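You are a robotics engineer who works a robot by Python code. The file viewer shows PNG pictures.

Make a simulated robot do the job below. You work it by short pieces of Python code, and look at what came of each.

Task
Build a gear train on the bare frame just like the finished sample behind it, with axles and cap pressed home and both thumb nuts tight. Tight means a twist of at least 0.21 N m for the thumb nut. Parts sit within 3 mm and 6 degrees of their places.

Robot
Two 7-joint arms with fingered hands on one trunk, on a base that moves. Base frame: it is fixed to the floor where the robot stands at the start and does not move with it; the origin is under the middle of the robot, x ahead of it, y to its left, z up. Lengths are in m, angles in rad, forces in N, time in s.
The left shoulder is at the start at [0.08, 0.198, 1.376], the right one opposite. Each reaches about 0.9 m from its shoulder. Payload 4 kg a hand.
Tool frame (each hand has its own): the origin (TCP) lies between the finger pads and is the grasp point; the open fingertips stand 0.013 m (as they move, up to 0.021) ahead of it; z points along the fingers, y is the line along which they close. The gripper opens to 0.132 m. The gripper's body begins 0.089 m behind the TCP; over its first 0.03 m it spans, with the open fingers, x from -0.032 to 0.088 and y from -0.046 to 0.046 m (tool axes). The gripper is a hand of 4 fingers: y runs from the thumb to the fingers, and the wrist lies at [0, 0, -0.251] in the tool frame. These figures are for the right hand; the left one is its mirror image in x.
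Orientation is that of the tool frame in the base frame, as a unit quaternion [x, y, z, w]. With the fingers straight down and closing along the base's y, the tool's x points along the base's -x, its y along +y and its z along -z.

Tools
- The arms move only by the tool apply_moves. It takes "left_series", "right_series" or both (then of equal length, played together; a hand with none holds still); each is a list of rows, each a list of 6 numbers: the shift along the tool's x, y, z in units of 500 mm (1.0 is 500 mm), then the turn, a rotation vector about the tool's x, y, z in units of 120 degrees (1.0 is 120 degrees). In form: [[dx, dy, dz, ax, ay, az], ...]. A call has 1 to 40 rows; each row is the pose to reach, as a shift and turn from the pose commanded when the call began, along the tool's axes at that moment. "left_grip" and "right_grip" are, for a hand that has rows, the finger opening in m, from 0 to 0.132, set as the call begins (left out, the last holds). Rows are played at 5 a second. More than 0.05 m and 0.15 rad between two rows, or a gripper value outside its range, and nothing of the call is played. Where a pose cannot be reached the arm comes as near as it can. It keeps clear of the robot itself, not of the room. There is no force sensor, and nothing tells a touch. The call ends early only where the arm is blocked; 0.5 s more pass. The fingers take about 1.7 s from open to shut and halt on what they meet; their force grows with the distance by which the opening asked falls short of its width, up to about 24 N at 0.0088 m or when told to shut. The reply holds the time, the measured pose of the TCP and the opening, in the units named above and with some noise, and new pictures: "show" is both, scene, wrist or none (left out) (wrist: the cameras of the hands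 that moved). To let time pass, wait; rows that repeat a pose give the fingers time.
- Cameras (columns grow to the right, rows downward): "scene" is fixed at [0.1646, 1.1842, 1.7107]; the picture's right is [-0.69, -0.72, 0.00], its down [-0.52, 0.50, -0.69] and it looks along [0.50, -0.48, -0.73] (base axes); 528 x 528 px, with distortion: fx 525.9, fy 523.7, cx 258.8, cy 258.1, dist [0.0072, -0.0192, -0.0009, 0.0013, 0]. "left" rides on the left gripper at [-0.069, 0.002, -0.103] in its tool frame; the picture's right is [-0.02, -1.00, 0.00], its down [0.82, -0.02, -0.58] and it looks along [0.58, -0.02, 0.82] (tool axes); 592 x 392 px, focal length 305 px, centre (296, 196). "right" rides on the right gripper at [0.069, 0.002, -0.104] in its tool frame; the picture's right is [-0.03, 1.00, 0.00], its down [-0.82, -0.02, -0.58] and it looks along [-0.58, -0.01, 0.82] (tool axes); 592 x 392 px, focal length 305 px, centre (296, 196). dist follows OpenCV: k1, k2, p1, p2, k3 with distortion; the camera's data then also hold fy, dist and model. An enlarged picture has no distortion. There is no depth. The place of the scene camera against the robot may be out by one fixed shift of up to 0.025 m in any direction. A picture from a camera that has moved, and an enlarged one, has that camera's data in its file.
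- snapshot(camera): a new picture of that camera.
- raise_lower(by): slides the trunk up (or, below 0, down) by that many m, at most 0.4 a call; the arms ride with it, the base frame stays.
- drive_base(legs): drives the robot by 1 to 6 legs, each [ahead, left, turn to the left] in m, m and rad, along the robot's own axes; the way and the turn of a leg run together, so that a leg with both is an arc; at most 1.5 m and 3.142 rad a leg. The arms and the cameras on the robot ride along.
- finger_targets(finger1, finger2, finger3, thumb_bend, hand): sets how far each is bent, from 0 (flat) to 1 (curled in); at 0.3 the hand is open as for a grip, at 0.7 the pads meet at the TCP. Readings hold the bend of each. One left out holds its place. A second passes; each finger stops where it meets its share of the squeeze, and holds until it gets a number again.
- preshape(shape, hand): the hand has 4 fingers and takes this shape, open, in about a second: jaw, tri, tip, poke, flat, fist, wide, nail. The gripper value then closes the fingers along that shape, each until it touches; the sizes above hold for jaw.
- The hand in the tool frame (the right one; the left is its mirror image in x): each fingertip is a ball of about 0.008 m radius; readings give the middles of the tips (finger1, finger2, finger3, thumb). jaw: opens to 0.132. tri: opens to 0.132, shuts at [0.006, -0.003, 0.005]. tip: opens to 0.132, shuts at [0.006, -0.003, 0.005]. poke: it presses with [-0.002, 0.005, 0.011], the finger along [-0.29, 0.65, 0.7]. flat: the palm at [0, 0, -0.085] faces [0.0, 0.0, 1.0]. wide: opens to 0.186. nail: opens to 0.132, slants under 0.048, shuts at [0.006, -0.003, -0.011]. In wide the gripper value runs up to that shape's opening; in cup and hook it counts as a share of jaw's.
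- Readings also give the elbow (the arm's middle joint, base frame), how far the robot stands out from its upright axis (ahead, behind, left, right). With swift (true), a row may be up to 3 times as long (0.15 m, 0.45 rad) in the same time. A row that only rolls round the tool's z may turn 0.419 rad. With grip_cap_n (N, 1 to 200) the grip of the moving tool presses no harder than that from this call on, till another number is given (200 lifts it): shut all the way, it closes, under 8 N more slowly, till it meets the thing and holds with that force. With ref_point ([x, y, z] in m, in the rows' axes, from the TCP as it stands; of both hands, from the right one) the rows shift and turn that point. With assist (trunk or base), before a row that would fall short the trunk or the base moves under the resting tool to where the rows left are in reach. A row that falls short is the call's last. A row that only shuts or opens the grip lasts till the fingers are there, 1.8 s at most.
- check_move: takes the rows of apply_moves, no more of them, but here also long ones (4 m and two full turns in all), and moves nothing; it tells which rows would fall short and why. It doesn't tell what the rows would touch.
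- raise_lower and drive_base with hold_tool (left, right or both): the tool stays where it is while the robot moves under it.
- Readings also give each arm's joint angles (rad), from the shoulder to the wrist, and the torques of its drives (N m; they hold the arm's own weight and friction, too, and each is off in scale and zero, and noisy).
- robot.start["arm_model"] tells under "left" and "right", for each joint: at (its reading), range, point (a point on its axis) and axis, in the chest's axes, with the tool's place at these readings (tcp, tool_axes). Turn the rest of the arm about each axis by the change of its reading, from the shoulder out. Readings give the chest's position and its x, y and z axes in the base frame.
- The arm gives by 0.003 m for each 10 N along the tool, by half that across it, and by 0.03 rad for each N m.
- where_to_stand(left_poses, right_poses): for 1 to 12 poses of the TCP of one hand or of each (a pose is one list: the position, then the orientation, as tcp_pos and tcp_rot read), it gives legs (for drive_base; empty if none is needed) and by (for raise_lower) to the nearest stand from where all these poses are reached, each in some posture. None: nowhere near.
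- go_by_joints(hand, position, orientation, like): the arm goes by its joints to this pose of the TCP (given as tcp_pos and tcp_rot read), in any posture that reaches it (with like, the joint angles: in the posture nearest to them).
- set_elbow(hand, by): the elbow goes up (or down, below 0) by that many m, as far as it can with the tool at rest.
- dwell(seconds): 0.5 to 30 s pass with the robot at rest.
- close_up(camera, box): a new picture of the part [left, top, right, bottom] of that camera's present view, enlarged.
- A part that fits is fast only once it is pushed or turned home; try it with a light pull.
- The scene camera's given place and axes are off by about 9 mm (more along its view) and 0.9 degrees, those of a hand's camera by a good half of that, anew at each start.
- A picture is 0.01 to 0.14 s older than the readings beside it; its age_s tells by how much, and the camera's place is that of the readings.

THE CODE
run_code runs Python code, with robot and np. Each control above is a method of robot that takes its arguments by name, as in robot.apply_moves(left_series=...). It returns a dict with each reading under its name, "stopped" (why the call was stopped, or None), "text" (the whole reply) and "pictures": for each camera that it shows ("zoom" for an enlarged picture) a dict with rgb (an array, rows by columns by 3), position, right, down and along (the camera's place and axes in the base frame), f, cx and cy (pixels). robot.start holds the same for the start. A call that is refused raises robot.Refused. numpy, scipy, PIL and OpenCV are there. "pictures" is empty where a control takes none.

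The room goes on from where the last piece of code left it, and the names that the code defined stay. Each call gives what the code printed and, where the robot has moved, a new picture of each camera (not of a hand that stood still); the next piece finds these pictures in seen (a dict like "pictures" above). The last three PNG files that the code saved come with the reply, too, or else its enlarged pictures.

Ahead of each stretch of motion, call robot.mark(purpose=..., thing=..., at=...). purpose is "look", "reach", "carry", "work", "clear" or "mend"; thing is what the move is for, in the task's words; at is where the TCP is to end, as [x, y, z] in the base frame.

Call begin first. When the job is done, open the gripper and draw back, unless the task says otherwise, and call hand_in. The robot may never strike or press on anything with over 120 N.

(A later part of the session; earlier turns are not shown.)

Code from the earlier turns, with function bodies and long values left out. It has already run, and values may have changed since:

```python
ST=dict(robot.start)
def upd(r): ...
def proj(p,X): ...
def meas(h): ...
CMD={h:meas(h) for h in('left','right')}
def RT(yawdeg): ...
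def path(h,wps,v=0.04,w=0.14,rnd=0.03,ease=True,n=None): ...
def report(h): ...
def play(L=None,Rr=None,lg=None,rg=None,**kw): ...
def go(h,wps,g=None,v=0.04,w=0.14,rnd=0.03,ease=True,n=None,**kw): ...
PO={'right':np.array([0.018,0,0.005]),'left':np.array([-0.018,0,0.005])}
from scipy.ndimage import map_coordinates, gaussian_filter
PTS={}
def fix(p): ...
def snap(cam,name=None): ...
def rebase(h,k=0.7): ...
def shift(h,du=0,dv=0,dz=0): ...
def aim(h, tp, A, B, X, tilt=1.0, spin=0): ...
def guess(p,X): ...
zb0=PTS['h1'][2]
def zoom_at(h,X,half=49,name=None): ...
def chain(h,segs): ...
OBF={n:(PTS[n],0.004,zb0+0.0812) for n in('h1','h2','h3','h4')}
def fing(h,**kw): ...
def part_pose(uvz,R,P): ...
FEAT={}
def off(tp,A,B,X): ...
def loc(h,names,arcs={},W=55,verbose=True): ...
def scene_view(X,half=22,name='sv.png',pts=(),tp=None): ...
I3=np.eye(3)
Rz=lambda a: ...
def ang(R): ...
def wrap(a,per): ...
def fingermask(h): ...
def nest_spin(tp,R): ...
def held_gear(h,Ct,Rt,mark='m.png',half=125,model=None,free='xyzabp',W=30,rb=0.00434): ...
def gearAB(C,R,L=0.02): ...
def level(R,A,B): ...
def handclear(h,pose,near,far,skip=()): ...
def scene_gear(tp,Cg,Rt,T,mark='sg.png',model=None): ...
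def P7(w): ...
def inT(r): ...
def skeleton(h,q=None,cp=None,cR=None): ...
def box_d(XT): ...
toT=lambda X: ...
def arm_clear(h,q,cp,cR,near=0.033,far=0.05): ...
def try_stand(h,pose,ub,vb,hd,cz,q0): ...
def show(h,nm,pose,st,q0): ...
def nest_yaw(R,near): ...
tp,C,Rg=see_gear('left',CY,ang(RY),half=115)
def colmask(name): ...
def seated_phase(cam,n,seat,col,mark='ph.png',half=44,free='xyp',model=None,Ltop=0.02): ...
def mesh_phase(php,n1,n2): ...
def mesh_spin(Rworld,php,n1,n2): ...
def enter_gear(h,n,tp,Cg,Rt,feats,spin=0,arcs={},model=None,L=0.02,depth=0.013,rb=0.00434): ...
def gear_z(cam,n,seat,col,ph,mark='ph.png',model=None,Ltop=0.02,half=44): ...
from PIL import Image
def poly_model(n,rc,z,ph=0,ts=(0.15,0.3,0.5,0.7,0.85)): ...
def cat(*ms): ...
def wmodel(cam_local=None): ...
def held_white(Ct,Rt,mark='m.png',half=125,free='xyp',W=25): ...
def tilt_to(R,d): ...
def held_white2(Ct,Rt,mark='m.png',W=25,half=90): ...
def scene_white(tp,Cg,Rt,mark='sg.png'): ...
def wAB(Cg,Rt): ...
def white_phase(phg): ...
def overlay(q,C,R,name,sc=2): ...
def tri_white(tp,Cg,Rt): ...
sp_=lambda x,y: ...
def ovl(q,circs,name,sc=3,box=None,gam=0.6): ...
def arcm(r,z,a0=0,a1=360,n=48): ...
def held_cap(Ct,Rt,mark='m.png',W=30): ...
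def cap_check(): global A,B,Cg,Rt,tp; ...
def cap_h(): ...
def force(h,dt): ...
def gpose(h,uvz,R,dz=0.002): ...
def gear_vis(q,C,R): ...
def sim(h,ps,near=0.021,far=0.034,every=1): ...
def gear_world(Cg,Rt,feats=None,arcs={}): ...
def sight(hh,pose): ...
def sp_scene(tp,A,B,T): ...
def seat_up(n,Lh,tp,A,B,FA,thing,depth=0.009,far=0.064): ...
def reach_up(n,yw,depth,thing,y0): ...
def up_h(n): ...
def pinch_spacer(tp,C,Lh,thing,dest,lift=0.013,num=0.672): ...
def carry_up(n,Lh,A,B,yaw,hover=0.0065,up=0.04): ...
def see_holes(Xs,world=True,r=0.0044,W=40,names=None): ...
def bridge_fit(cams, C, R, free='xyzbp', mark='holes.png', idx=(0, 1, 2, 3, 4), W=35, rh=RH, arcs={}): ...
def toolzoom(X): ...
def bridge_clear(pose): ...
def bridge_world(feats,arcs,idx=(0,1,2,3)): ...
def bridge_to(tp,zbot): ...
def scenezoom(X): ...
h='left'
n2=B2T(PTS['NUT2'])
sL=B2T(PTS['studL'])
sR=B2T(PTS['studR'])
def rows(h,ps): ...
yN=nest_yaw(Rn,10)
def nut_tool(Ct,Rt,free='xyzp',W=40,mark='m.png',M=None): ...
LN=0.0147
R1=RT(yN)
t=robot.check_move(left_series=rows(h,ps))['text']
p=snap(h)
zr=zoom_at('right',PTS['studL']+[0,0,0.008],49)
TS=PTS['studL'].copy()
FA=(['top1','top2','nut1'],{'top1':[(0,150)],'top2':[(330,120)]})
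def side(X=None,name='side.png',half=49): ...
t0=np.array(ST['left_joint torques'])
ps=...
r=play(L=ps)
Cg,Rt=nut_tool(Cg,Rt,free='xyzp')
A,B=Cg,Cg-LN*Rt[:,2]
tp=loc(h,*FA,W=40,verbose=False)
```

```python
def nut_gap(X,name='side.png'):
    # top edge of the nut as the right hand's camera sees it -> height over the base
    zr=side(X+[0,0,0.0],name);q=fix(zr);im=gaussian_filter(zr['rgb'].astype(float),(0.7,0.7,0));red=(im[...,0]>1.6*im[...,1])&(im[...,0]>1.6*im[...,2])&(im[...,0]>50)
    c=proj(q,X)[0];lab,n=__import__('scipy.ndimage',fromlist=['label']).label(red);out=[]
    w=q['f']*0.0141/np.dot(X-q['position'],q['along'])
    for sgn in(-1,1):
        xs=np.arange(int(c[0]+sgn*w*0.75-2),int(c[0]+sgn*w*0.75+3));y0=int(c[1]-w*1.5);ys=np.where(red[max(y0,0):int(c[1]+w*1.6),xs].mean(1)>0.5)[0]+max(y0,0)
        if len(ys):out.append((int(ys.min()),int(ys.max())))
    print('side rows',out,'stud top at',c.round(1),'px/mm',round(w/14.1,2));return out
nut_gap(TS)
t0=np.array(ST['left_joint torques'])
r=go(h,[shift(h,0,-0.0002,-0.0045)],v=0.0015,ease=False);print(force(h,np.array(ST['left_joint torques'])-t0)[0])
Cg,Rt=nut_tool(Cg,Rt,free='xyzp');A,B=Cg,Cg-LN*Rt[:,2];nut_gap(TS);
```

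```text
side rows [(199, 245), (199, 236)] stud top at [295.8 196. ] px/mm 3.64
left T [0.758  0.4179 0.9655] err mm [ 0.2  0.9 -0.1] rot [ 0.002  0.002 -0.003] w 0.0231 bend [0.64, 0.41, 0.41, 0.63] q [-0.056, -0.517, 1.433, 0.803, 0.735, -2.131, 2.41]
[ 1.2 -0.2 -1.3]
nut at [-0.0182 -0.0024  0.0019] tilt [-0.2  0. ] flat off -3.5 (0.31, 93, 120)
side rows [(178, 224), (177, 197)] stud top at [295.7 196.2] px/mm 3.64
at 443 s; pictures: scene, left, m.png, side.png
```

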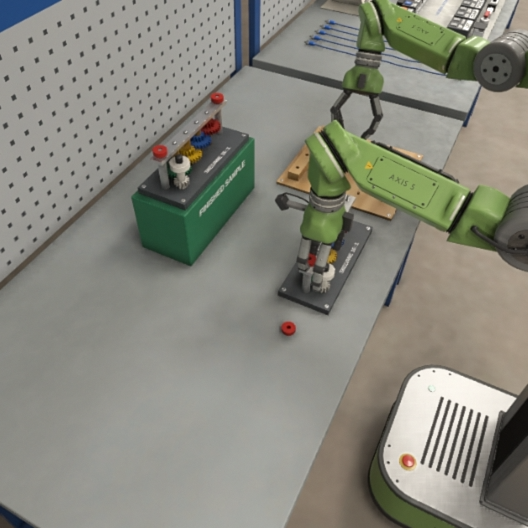

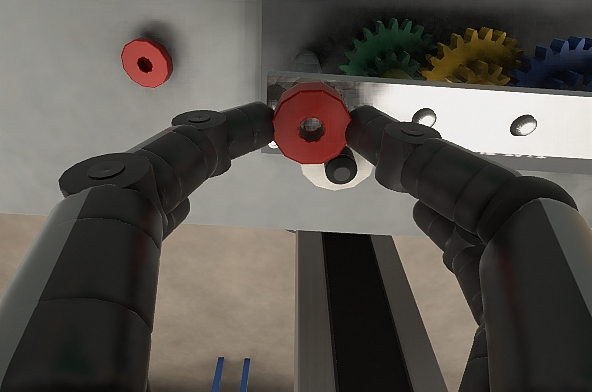

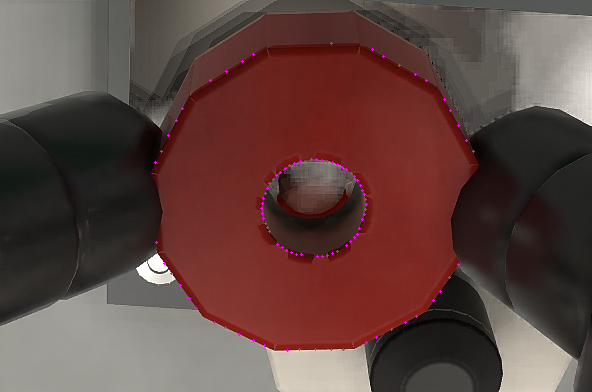

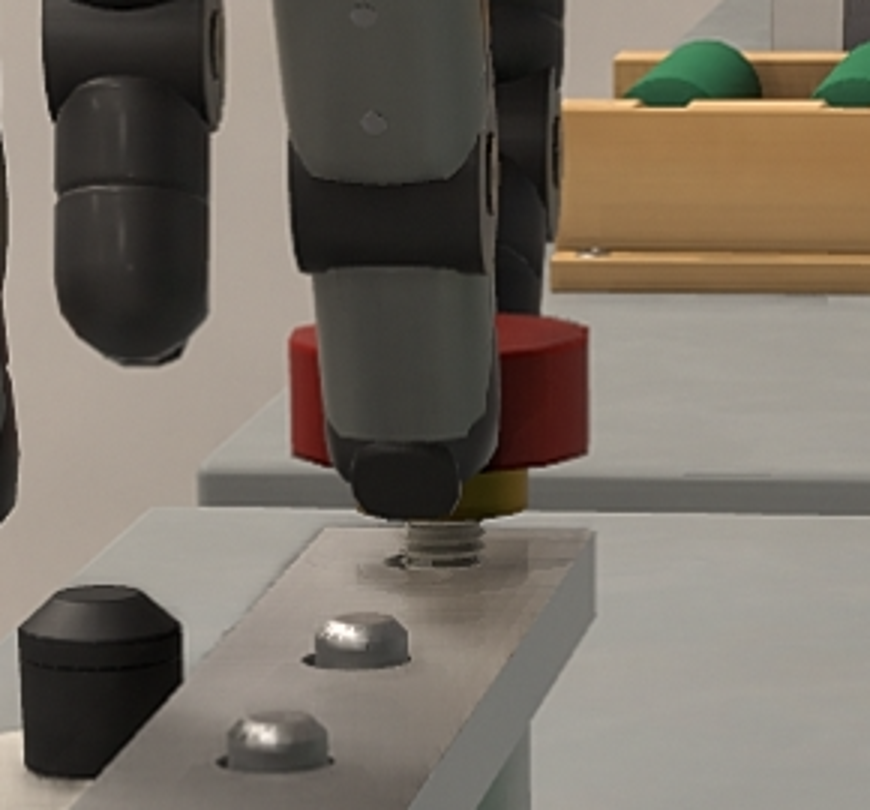

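```python
FEAT['f1']=(PTS['h1']+[0,0,0.0812],0.0025,0);FEAT['f2']=(PTS['h2']+[0,0,0.0812],0.0025,0)
tp=loc(h,['top2','nut1'],{'top2':[(330,120)]},W=40);off(tp,A,B,TS);print(ST['left_fingertips'],ST['left_joint torques'])
C2,R2=nut_tool(Cg,Rt,free='xyzabp')
ovl(fix(zoom_at('scene',TS,44)),[(tp[0]+tp[1]@A,I3,0.0044),(tp[0]+tp[1]@A,I3,0.01415),(np.r_[TS[:2],(tp[0]+tp[1]@A)[2]],I3,0.001)],'cap.png',4,300,gam=0.8);
```

```text
top2 r 3.98 res 0.014 
nut1 r 4.4 res 0.005 
(array([-1. ,  1.7, -1.3,  0.7,  1.3,  2. ]), array([-0.1, -0.2, -0. ,  0.2]))
B-X [-0.2 -0.4 -9.6] A-X [-0.2 -0.5  5.1]
[[-0.0177, 0.0172, 0.0075], [0.0181, 0.0562, 0.0044], [0.0179, -0.0548, 0.0048], [-0.0182, -0.0201, 0.0064]] [-0.05, 8.25, 12.51, 6.4, -0.67, -0.04, 0.02]
nut at [-0.0181 -0.0024  0.0021] tilt [ 0.6 -0.3] flat off -3.2 (0.42, 98, 120)
at 443 s; pictures: loc.png, m.png, cap.png
```

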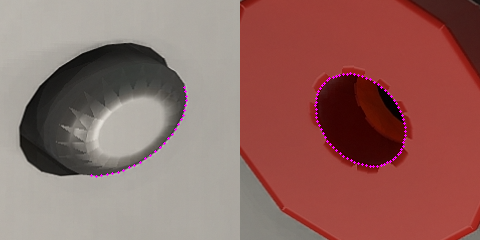

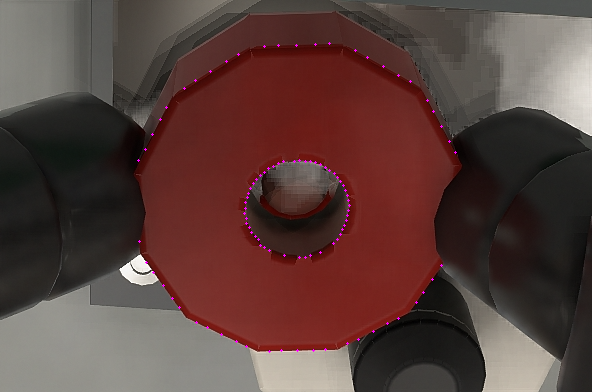

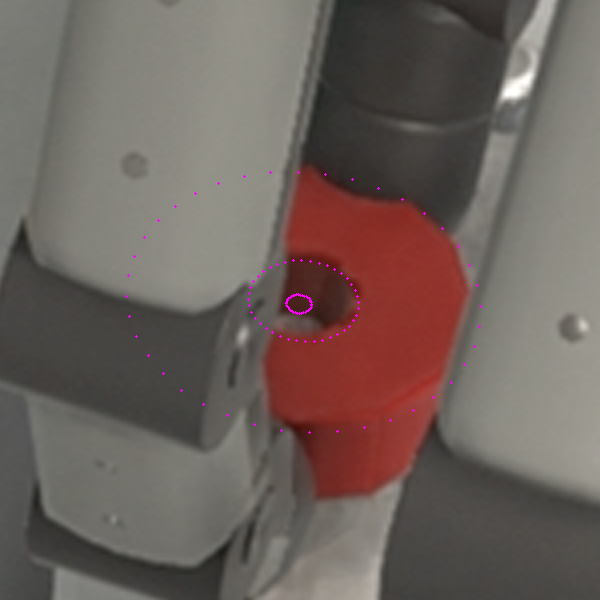

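```python
t0=np.array(ST['left_joint torques'])
r=go(h,[shift(h,0.0002,-0.0012,-0.0035)],v=0.001,ease=False);print(force(h,np.array(ST['left_joint torques'])-t0)[0],ST['left_fingertips'])
Cg,Rt=nut_tool(Cg,Rt,free='xyzp');A,B=Cg,Cg-LN*Rt[:,2];nut_gap(TS);
```

```text
left T [0.7584 0.417  0.9634] err mm [0.4 1.2 1.3] rot [ 0.004 -0.001 -0.001] w 0.024 bend [0.63, 0.41, 0.41, 0.64] q [-0.059, -0.515, 1.426, 0.805, 0.728, -2.121, 2.409]
[-2.8 -0.6 -1.4] [[-0.0176, 0.0189, 0.0061], [0.0181, 0.0562, 0.0044], [0.0179, -0.0548, 0.0048], [-0.0182, -0.0201, 0.0064]]
nut at [-0.0177 -0.001   0.0011] tilt [-0.2  0. ] flat off 14.7 (0.64, 71, 120)
side rows [(177, 224), (177, 185)] stud top at [295.8 195.9] px/mm 3.64
at 444 s; pictures: scene, m.png, side.png
```

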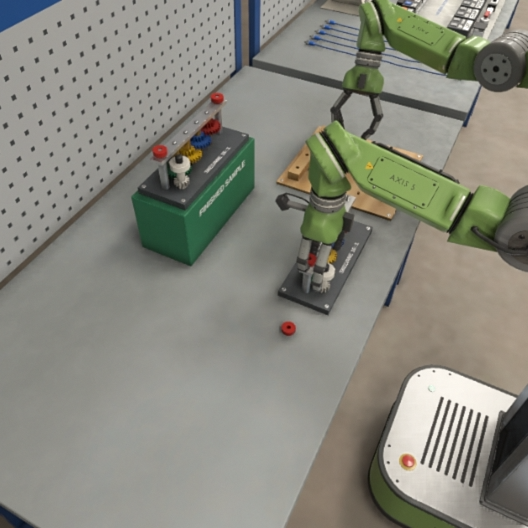

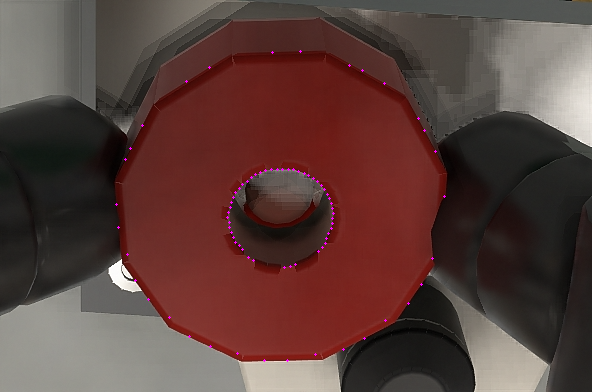

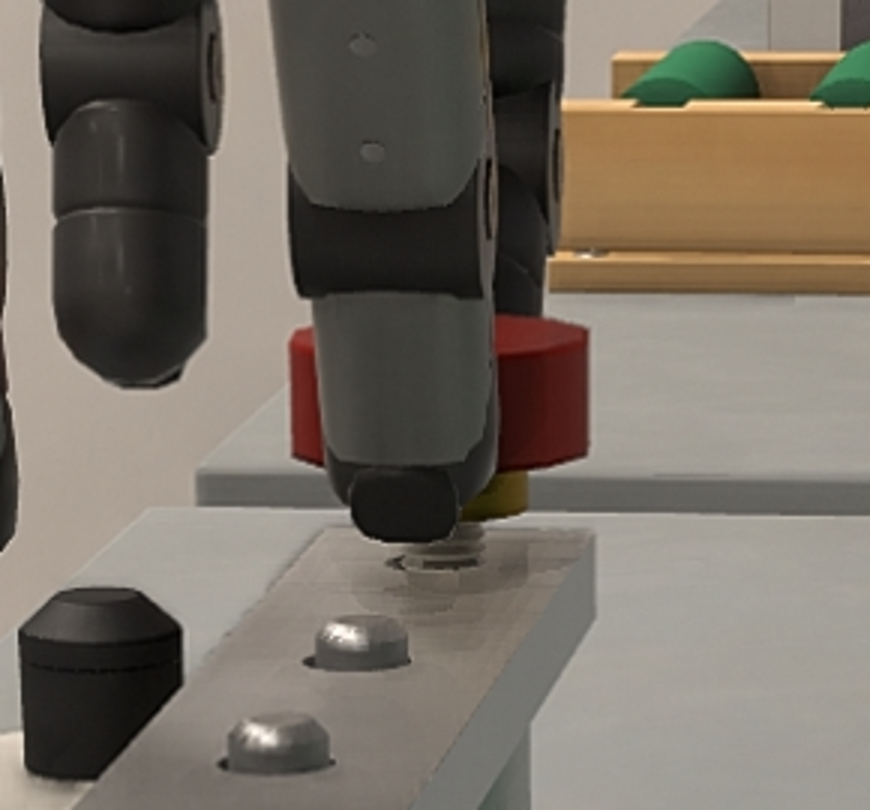

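```python
def turn(deg,P,dz=0,step=0.27,ease=True,**kw):
    # deg>0: clockwise from above; P: point in tool frame that stays on the axis; dz>0: down
    a=np.radians(deg);n=int(np.ceil(abs(a)/step))+(1 if ease else 0);wt=np.ones(n)
    if ease and n>=4: wt[0]=0.55;wt[-1]=0.45
    f=np.cumsum(wt)/wt.sum();rw=[[0,0,float(dz*x/0.5),0,0,float(a*x/np.radians(120))] for x in f]
    r=upd(robot.apply_moves(left_series=rw,ref_point=[float(x) for x in P],**kw))
    p,R=CMD['left'];R2=R@Rz(a);CMD['left']=(p+R@(P+[0,0,dz])-R2@P,R2)
    if r['stopped']: print('STOPPED',r['stopped']);CMD['left']=meas('left')
    report('left');print('tq',ST['left_joint torques'],'tips',ST['left_fingertips'][0],ST['left_fingertips'][3]);return r
robot.mark(purpose='work',thing='thumb nut',at=(CMD[h][0]).tolist())
Pn=np.array([-0.018,-0.0007,0.0])
try: turn(150,Pn)
except robot.Refused as e: print('refused',e)
Cg,Rt=nut_tool(Cg,Rt,free='xyzp');nut_gap(TS);
```

```text
refused row 2 steps farther than a row can; nothing moved
nut at [-0.0181 -0.001   0.0001] tilt [-0.2  0. ] flat off -3.3 (0.27, 95, 120)
side rows [(177, 224), (177, 185)] stud top at [295.8 195.9] px/mm 3.64
at 444 s; pictures: scene, m.png, side.png
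```

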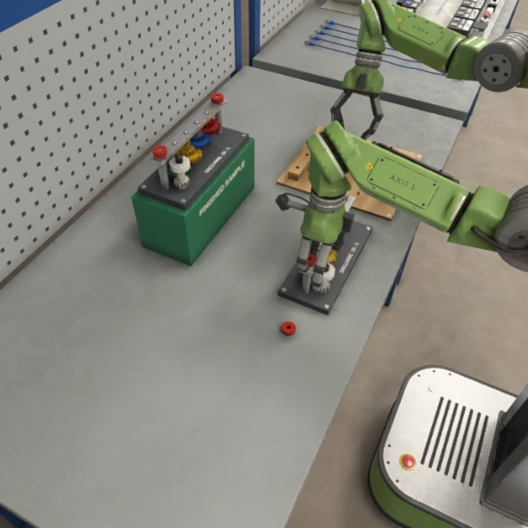

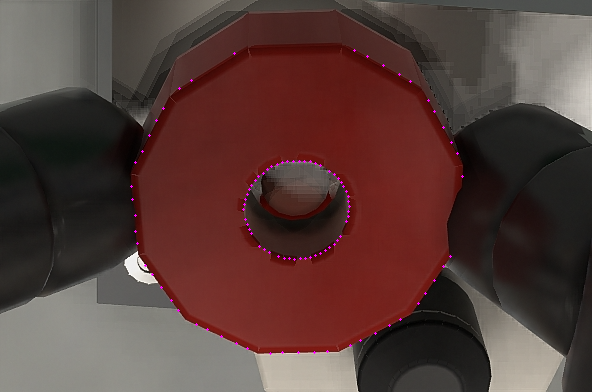

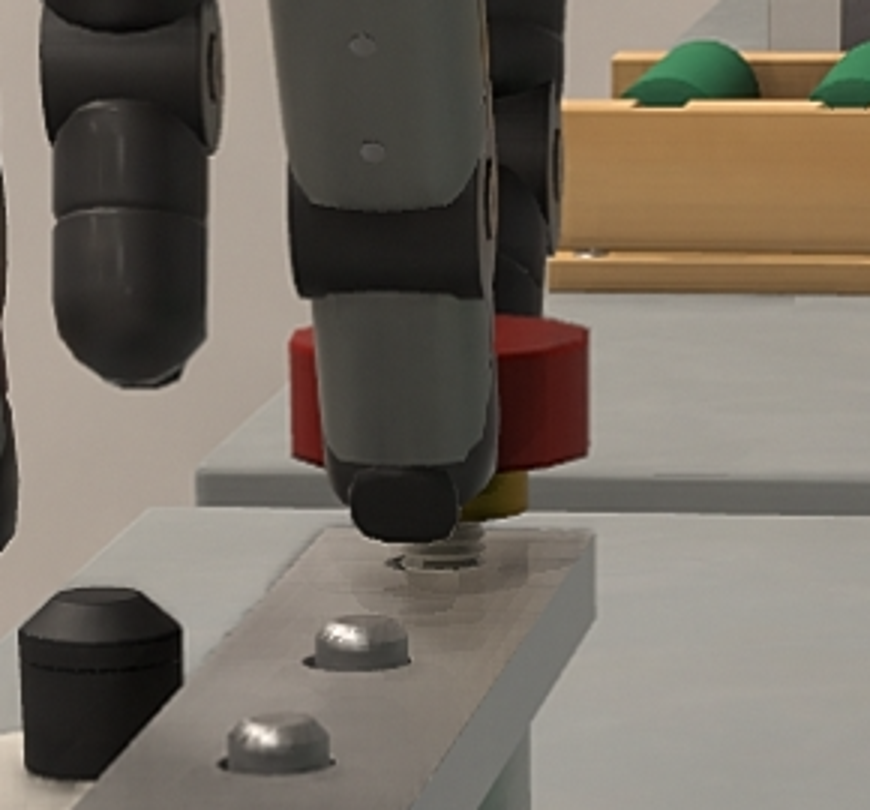

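```python
Pn=np.array([-0.0181,-0.0008,0.0])
turn(150,Pn,step=0.145)
Cg,Rt=nut_tool(Cg,Rt,free='xyzp');nut_gap(TS);
```

```text
left T [0.7917 0.4265 0.9632] err mm [-0.   1.2  1.1] rot [ 0.007  0.004 -0.001] w 0.0227 bend [0.63, 0.41, 0.41, 0.65] q [-0.035, -0.234, 1.056, 1.009, 0.84, -2.311, -0.117]
tq [-2.14, 10.28, 12.9, 5.77, 0.87, 0.64, 0.0] tips [-0.0181, 0.0204, 0.0049] [-0.0194, -0.0183, 0.0057]
nut at [-0.0169  0.     -0.    ] tilt [-0.2  0. ] flat off -10.9 (0.25, 107, 120)
side rows [(202, 222)] stud top at [296.  195.8] px/mm 3.63
at 449 s; pictures: scene, left, m.png, side.png
```

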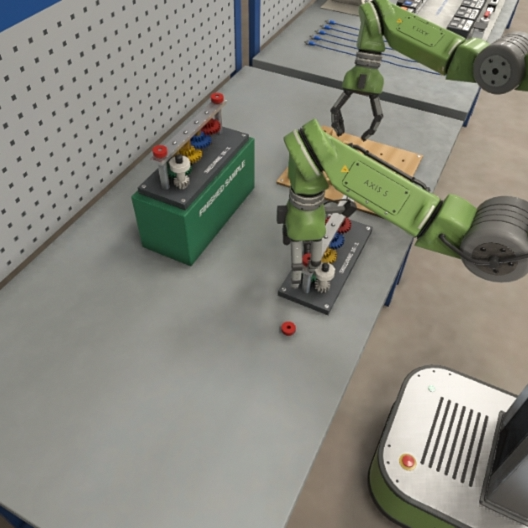

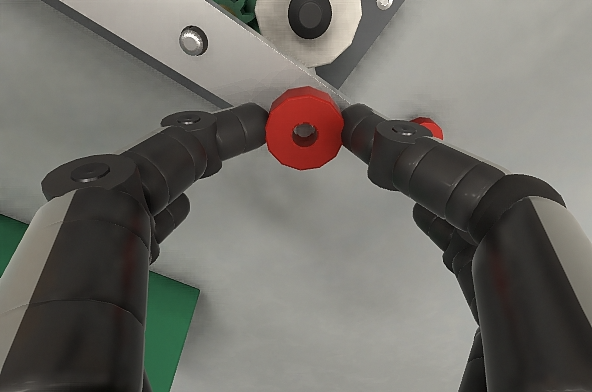

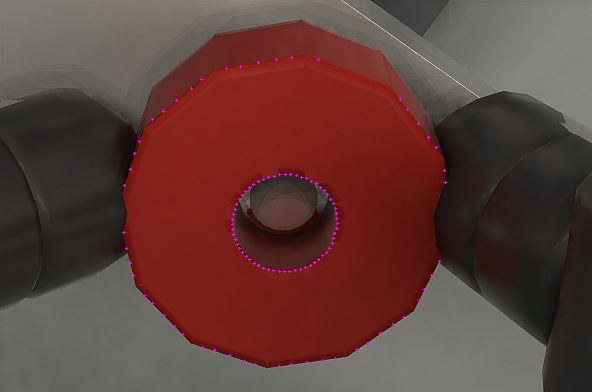

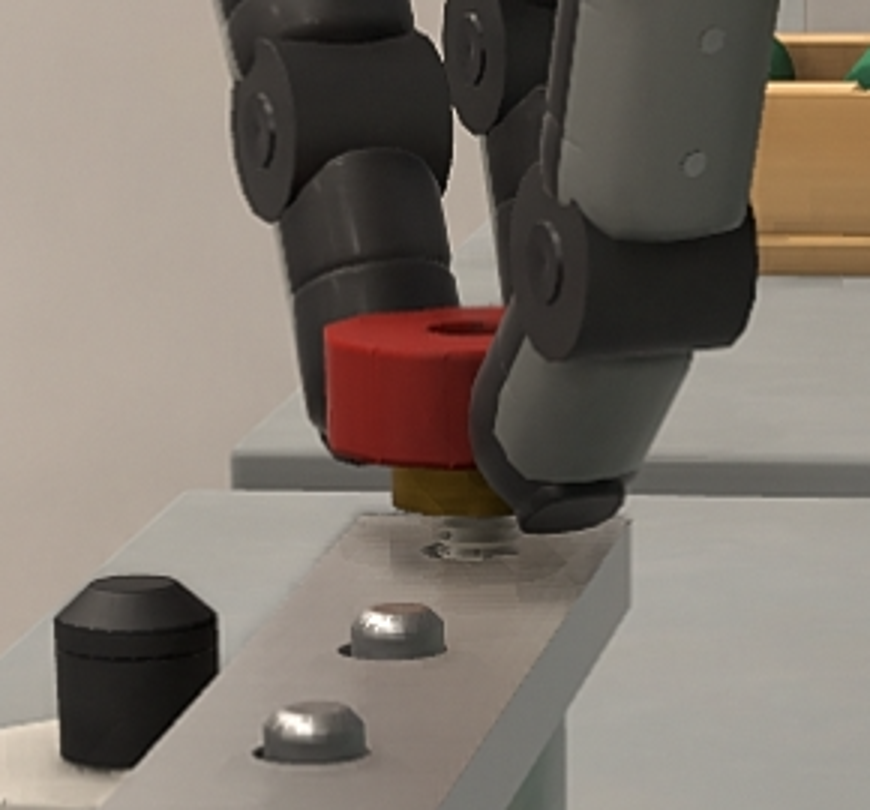

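```python
turn(150,np.array([-0.0168,0.0,0.0]),dz=0.0005,step=0.145)
Cg,Rt=nut_tool(Cg,Rt,free='xyzp');nut_gap(TS);print(ST["left joints allow a turn about the tool's z of"])
```

```text
left T [0.7704 0.4028 0.9605] err mm [ 0.4  1.8 -1.1] rot [0.006 0.005 0.002] w 0.0239 bend [0.63, 0.41, 0.41, 0.63] q [-0.099, -0.159, 0.744, 1.37, 1.021, -2.557, -2.489]
tq [-0.29, 10.21, 11.72, 5.93, -0.17, 0.35, -0.13] tips [-0.0189, 0.0202, 0.0059] [-0.018, -0.0197, 0.005]
nut at [-0.0162 -0.     -0.0009] tilt [-0.2  0. ] flat off -12.6 (0.25, 108, 120)
side rows [(215, 219), (171, 220)] stud top at [295.9 196. ] px/mm 3.63
[0.524, -5.76]
at 453 s; pictures: scene, left, m.png, side.png
```

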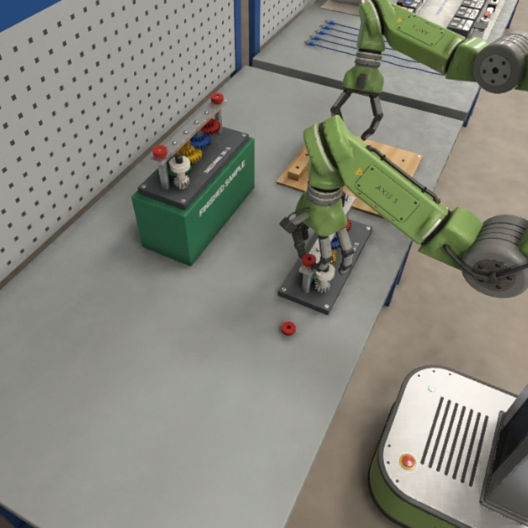

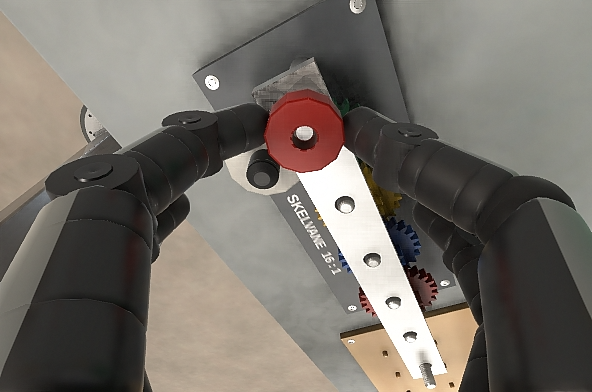

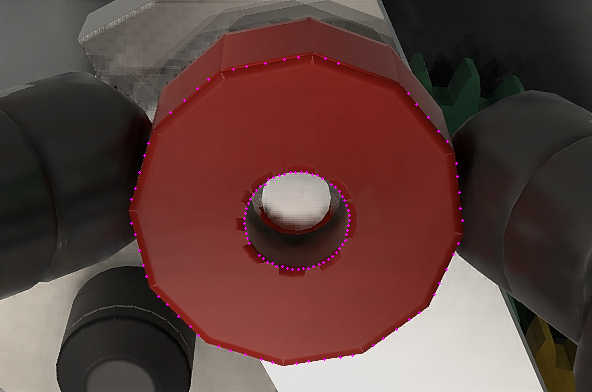

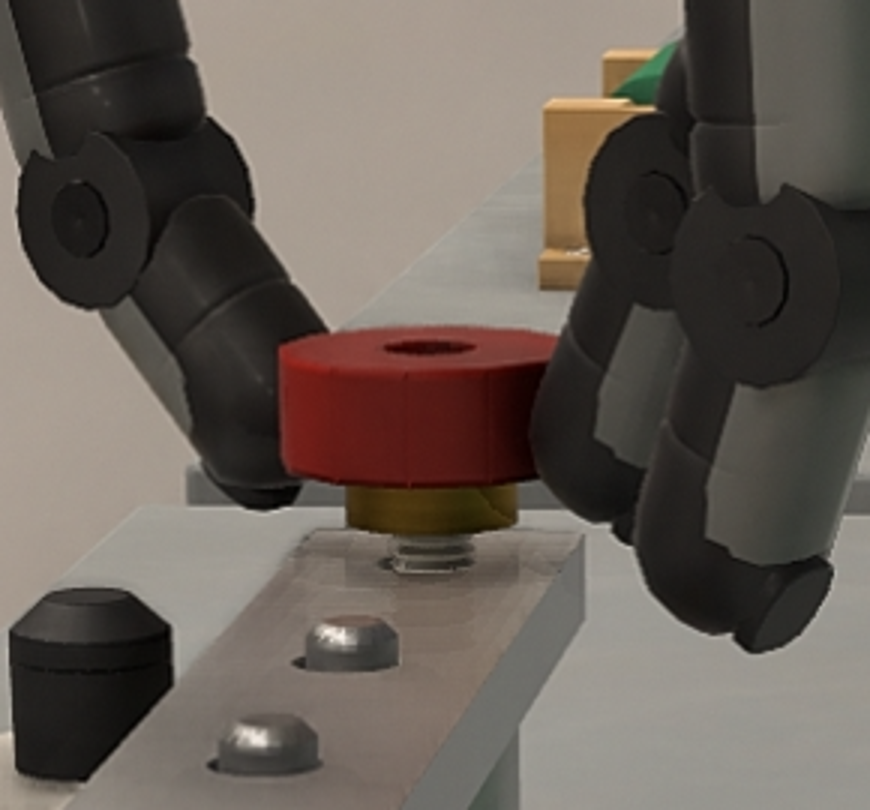

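```python
import inspect
print(PO, TS, sL, sR, LN, Cg)
from PIL import Image
a=robot.snapshot(camera='left')['pictures']['left']['rgb']
b=robot.snapshot(camera='right')['pictures']['right']['rgb']
c=robot.snapshot(camera='scene')['pictures']['scene']['rgb']
Image.fromarray(a).save('l.png');Image.fromarray(b).save('r.png');Image.fromarray(c).save('s.png')
```

```text
{'right': array([0.018, 0.   , 0.005]), 'left': array([-0.018,  0.   ,  0.005])} [0.5963 0.6499 0.9588] [0.7769 0.4177 0.9588] [0.7796 0.2014 0.9588] 0.0147 [-0.0162 -0.     -0.0009]
at 453 s; pictures: l.png, r.png, s.png
```

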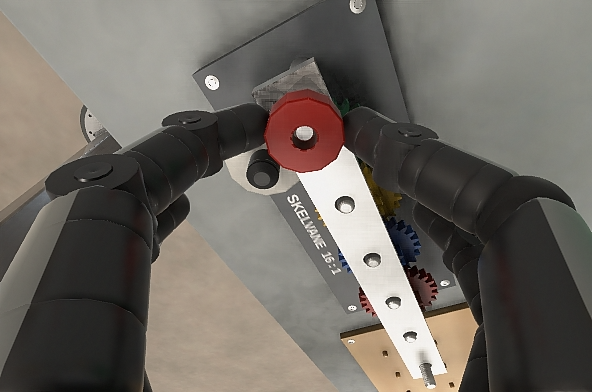

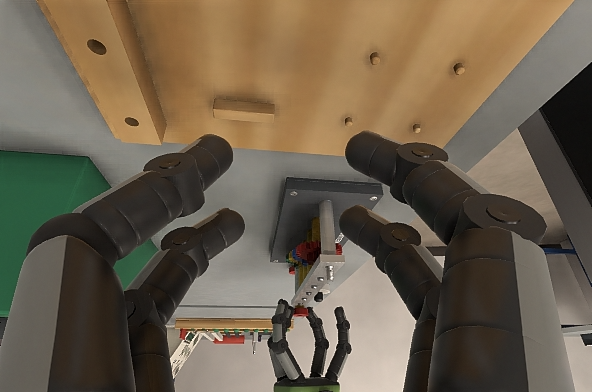

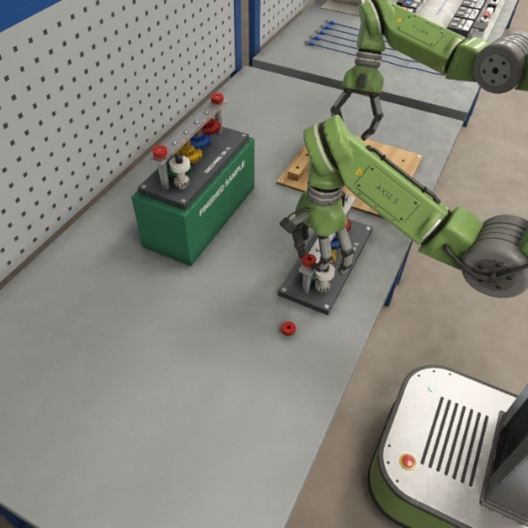

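```python
def turn2(deg,P,Pn=None,step=0.145,ease=True,**kw):
    # turn about tool point P (deg>0 clockwise); at the end the same room point lies at Pn in the tool frame
    P=np.array(P,float);Pn=P if Pn is None else np.array(Pn,float)
    a=np.radians(deg);n=int(np.ceil(abs(a)/step))+(1 if ease else 0);wt=np.ones(n)
    if ease and n>=4: wt[0]=0.55;wt[-1]=0.45
    f=np.cumsum(wt)/wt.sum();rw=[list(map(float,np.r_[Rz(a*x)@((P-Pn)*x)/0.5,0,0,a*x/np.radians(120)])) for x in f]
    r=upd(robot.apply_moves(left_series=rw,ref_point=[float(x) for x in P],**kw))
    p,R=CMD['left'];R2=R@Rz(a);CMD['left']=(p+R@P-R2@Pn,R2)
    if r['stopped']: print('STOPPED',r['stopped']);CMD['left']=meas('left')
    report('left');print('tq',ST['left_joint torques'],'tips',ST['left_fingertips'][0],ST['left_fingertips'][3],'t',ST['time']);return r
h='left'
robot.mark(purpose='work',thing='thumb nut',at=[float(x) for x in CMD[h][0]])
fing(h,finger1=0.585,thumb_bend=0.585)
C1,R1=nut_tool(Cg,np.diag([1.,1,1]) if False else Rg if 'Rg' in globals() else np.eye(3))
```

```text
left tips [[-0.0179, 0.0283, 0.0051], [0.0181, 0.0562, 0.0044], [0.0179, -0.0548, 0.0048], [-0.018, -0.0286, 0.0053]] [0.58, 0.41, 0.41, 0.57] 454.3
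nut at [-0.0161  0.0002 -0.0006] tilt [-0. -0.] flat off -11.1 (0.26, 107, 120)
at 454 s; pictures: scene, left, m.png
```

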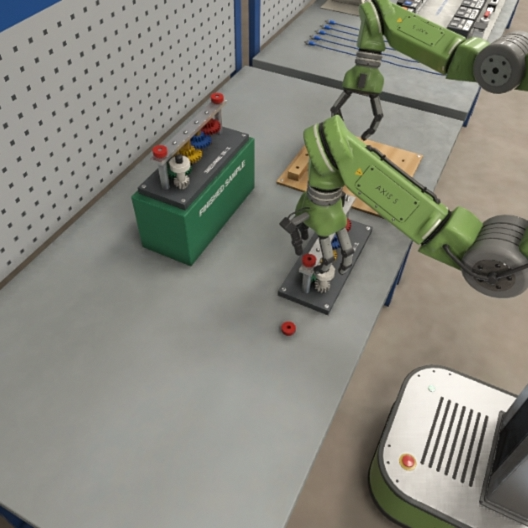

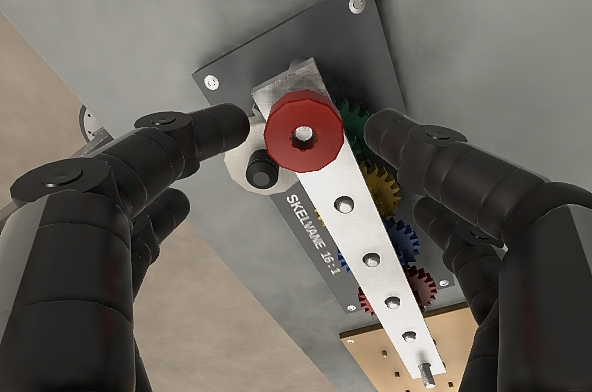

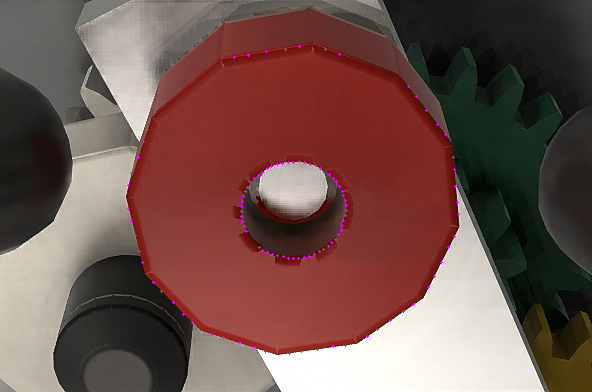

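```python
P=np.array([C1[0],C1[1],0]);Pn=np.array([-0.018,0,0])
turn2(-311,P,Pn,step=0.3,swift=True)
C1,R1=nut_tool(np.array([-0.018,0,-0.0006]),R1)
```

```text
left T [0.76   0.4111 0.9632] err mm [0.3 0.1 1.6] rot [-0.001  0.004 -0.001] w 0.041 bend [0.58, 0.41, 0.41, 0.57] q [-0.072, -0.539, 1.538, 0.702, 0.721, -2.103, 2.604]
tq [0.09, 7.68, 12.51, 6.08, -0.03, 0.21, -0.11] tips [-0.0179, 0.0283, 0.0051] [-0.018, -0.0286, 0.0053] t 458.7
nut at [-0.0174  0.0007 -0.    ] tilt [-0. -0.] flat off -0.3 (0.25, 101, 120)
at 459 s; pictures: scene, left, m.png
```

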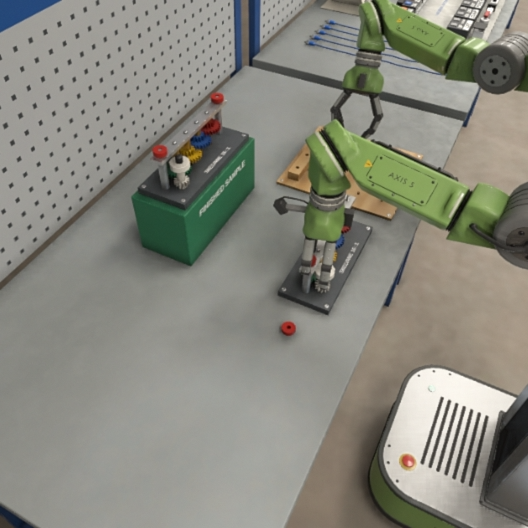

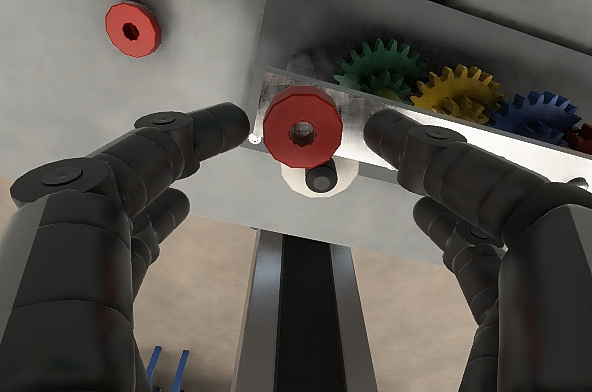

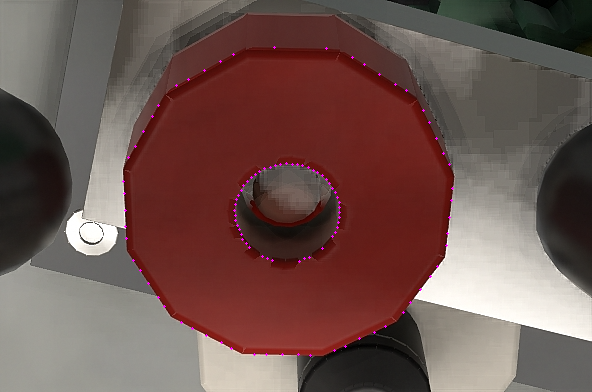

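```python
fing(h,finger1=0.64,thumb_bend=0.64)
C2,R2_=nut_tool(C1,R1)
print('tq0',ST['left_joint torques'])
turn2(311,[C1[0],C1[1],0],[C1[0],C1[1],-0.0008],step=0.2,swift=True)
C3,R3=nut_tool(C2,R2_)
nut_gap(TS)
```

```text
left tips [[-0.0176, 0.0184, 0.0069], [0.0181, 0.0562, 0.0044], [0.0179, -0.0548, 0.0048], [-0.0189, -0.0178, 0.0059]] [0.63, 0.41, 0.41, 0.65] 460.0
nut at [-0.0169 -0.0001  0.0004] tilt [-0. -0.] flat off -0.6 (0.28, 102, 120)
tq0 [-0.91, 8.12, 12.26, 5.73, 0.23, 0.51, -0.1]
left T [0.7681 0.4013 0.9608] err mm [-1.1  1.1 -0. ] rot [0.006 0.002 0.002] w 0.0226 bend [0.63, 0.41, 0.41, 0.65] q [-0.101, -0.194, 0.829, 1.332, 1.042, -2.581, -2.466]
tq [-1.34, 8.89, 10.83, 5.98, 0.17, 0.4, -0.13] tips [-0.0176, 0.0184, 0.0069] [-0.0186, -0.0185, 0.0062] t 466.1
nut at [-0.017  -0.0008  0.0001] tilt [-0. -0.] flat off -0.5 (0.25, 102, 120)
side rows [(167, 215)] stud top at [296.2 196.1] px/mm 3.63
at 466 s; pictures: scene, left, m.png, side.png
```

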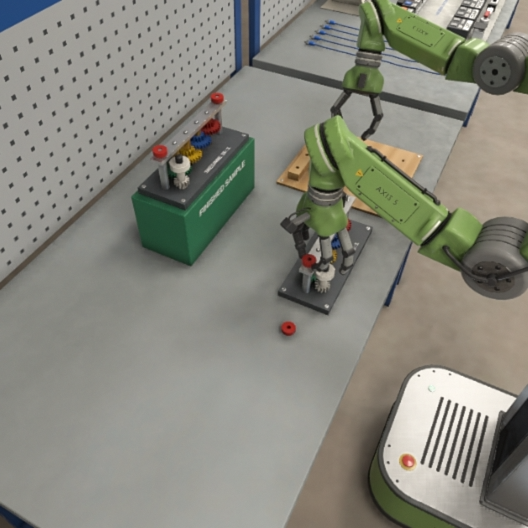

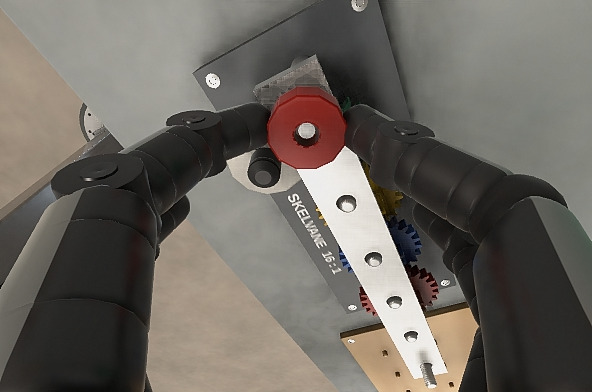

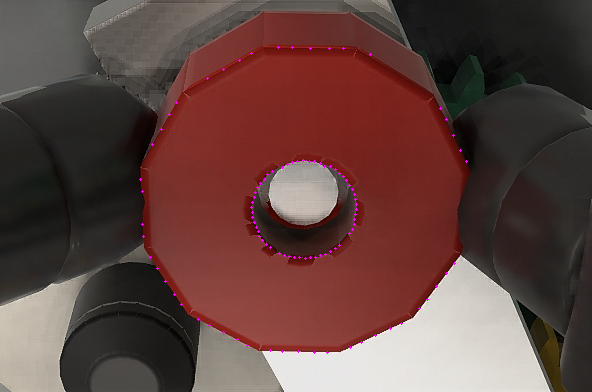

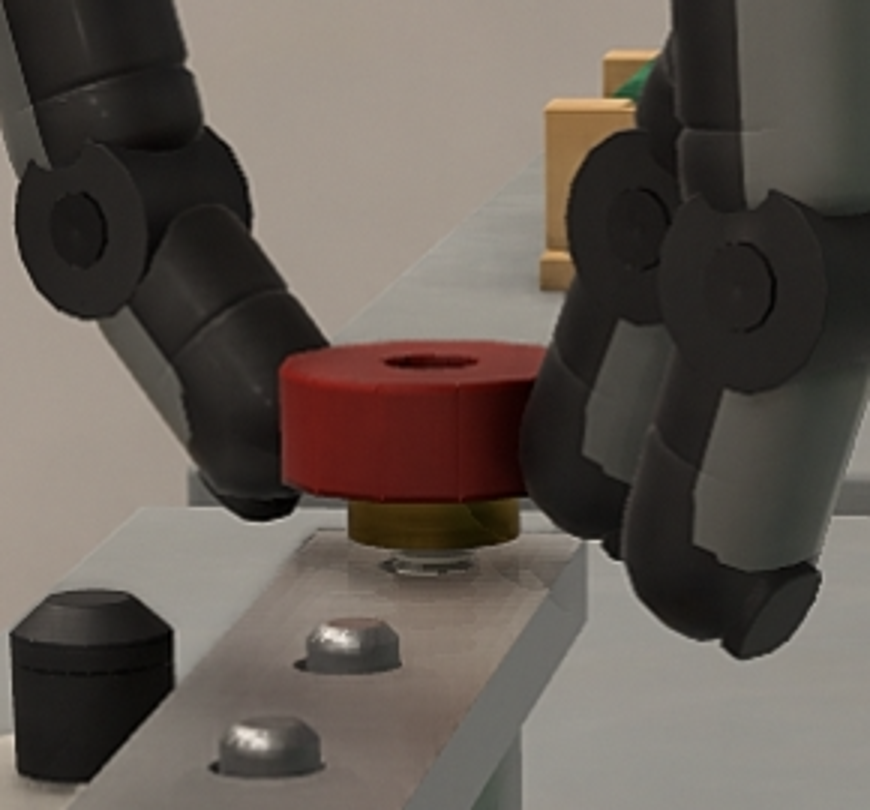

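```python
SIDE=[side(TS,'side0.png')]
fing(h,finger1=0.585,thumb_bend=0.585)
C1,R1=nut_tool(C3,R3)
def flatoff(R): return np.degrees(wrap(ang(R)+np.pi/12,np.pi/6))
a=flatoff(R1)-330
P=np.array([C1[0],C1[1],0])
rw=[[0,0,0,0,0,float(np.radians(a)*x/np.radians(120))] for x in np.linspace(0,1,21)[1:]]
print(a,robot.check_move(left_series=rw,ref_point=[float(x) for x in P])['text'][:600])
```

```text
left tips [[-0.0181, 0.0278, 0.0042], [0.0181, 0.0562, 0.0044], [0.0179, -0.0548, 0.0048], [-0.0192, -0.0281, 0.0048]] [0.58, 0.41, 0.41, 0.57] 467.0
nut at [-0.0176 -0.0003  0.0001] tilt [-0. -0.] flat off -0.5 (0.25, 106, 120)
-330.54725292017366 every row is in reach
left fingertips at the last pose, as now bent (base frame): [[0.575, 0.666, 0.956], [0.531, 0.654, 0.956], [0.62, 0.588, 0.956], [0.62, 0.633, 0.956]]
at 467 s; pictures: scene, left, side0.png, m.png
```

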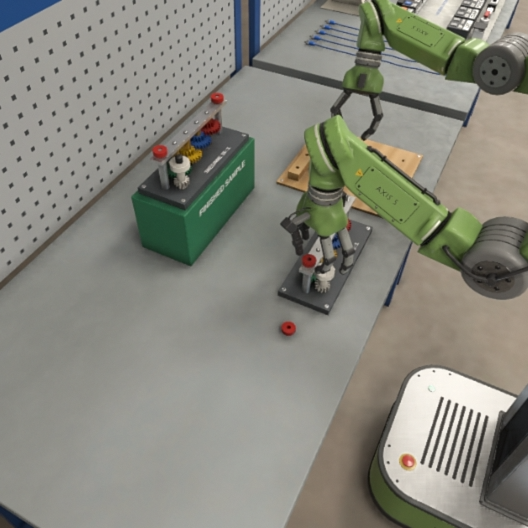

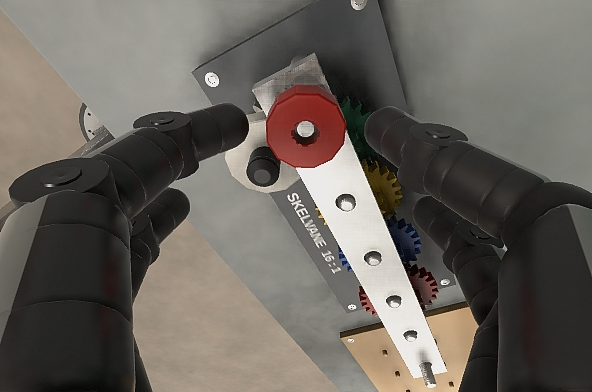

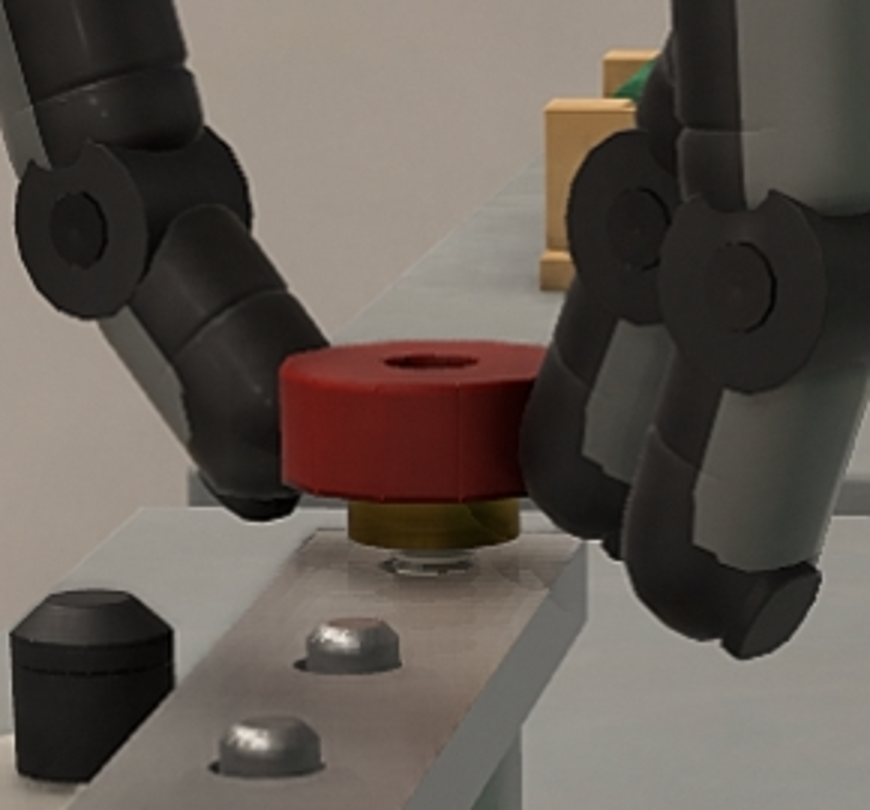

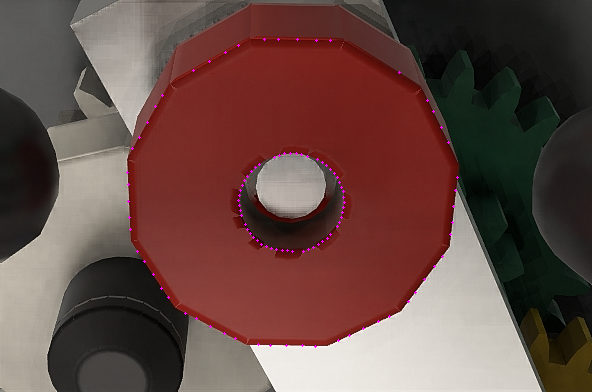

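```python
turn2(a,P,[-0.018,0,0],step=0.33,swift=True)
C1,R1=nut_tool(np.array([-0.018,0,0.001]),R1)
assert abs(C1[0]+0.018)<0.002 and abs(C1[1])<0.0015 and abs(flatoff(R1))<5 and not ST['stopped']
fing(h,finger1=0.64,thumb_bend=0.64)
print('tq0',ST['left_joint torques'])
turn2(330,[C1[0],C1[1],0],step=0.22,swift=True)
C3,R3=nut_tool(C1,R1)
nut_gap(TS)
```

```text
left T [0.7623 0.4061 0.9636] err mm [-0.1  0.3  2.8] rot [0.003 0.004 0.005] w 0.0408 bend [0.58, 0.41, 0.41, 0.57] q [-0.087, -0.56, 1.686, 0.527, 0.674, -2.026, 2.92]
tq [-0.58, 8.44, 12.24, 5.97, -0.24, 0.25, -0.08] tips [-0.0181, 0.0278, 0.0042] [-0.0192, -0.0281, 0.0048] t 471.3
nut at [-0.0175  0.0002  0.0003] tilt [-0. -0.] flat off 0.1 (0.25, 103, 120)
left tips [[-0.0183, 0.019, 0.0057], [0.0181, 0.0562, 0.0044], [0.0179, -0.0548, 0.0048], [-0.0176, -0.0175, 0.0061]] [0.63, 0.41, 0.41, 0.64] 472.5
tq0 [-0.85, 7.36, 12.39, 5.92, 0.07, 0.31, -0.08]
left T [0.7681 0.399  0.9612] err mm [-1.2 -0.9  0.4] rot [ 0.004 -0.002 -0.004] w 0.0233 bend [0.63, 0.41, 0.41, 0.65] q [-0.099, -0.26, 0.962, 1.225, 0.972, -2.489, -2.536]
tq [-0.75, 8.85, 10.89, 5.31, -0.09, 0.12, -0.13] tips [-0.0181, 0.0201, 0.005] [-0.0176, -0.019, 0.0052] t 478.5
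nut at [-0.0171 -0.0001  0.0009] tilt [-0. -0.] flat off 12.3 (0.23, 109, 120)
side rows [(163, 210)] stud top at [295.9 195.9] px/mm 3.63
at 479 s; pictures: scene, left, m.png, side.png
```

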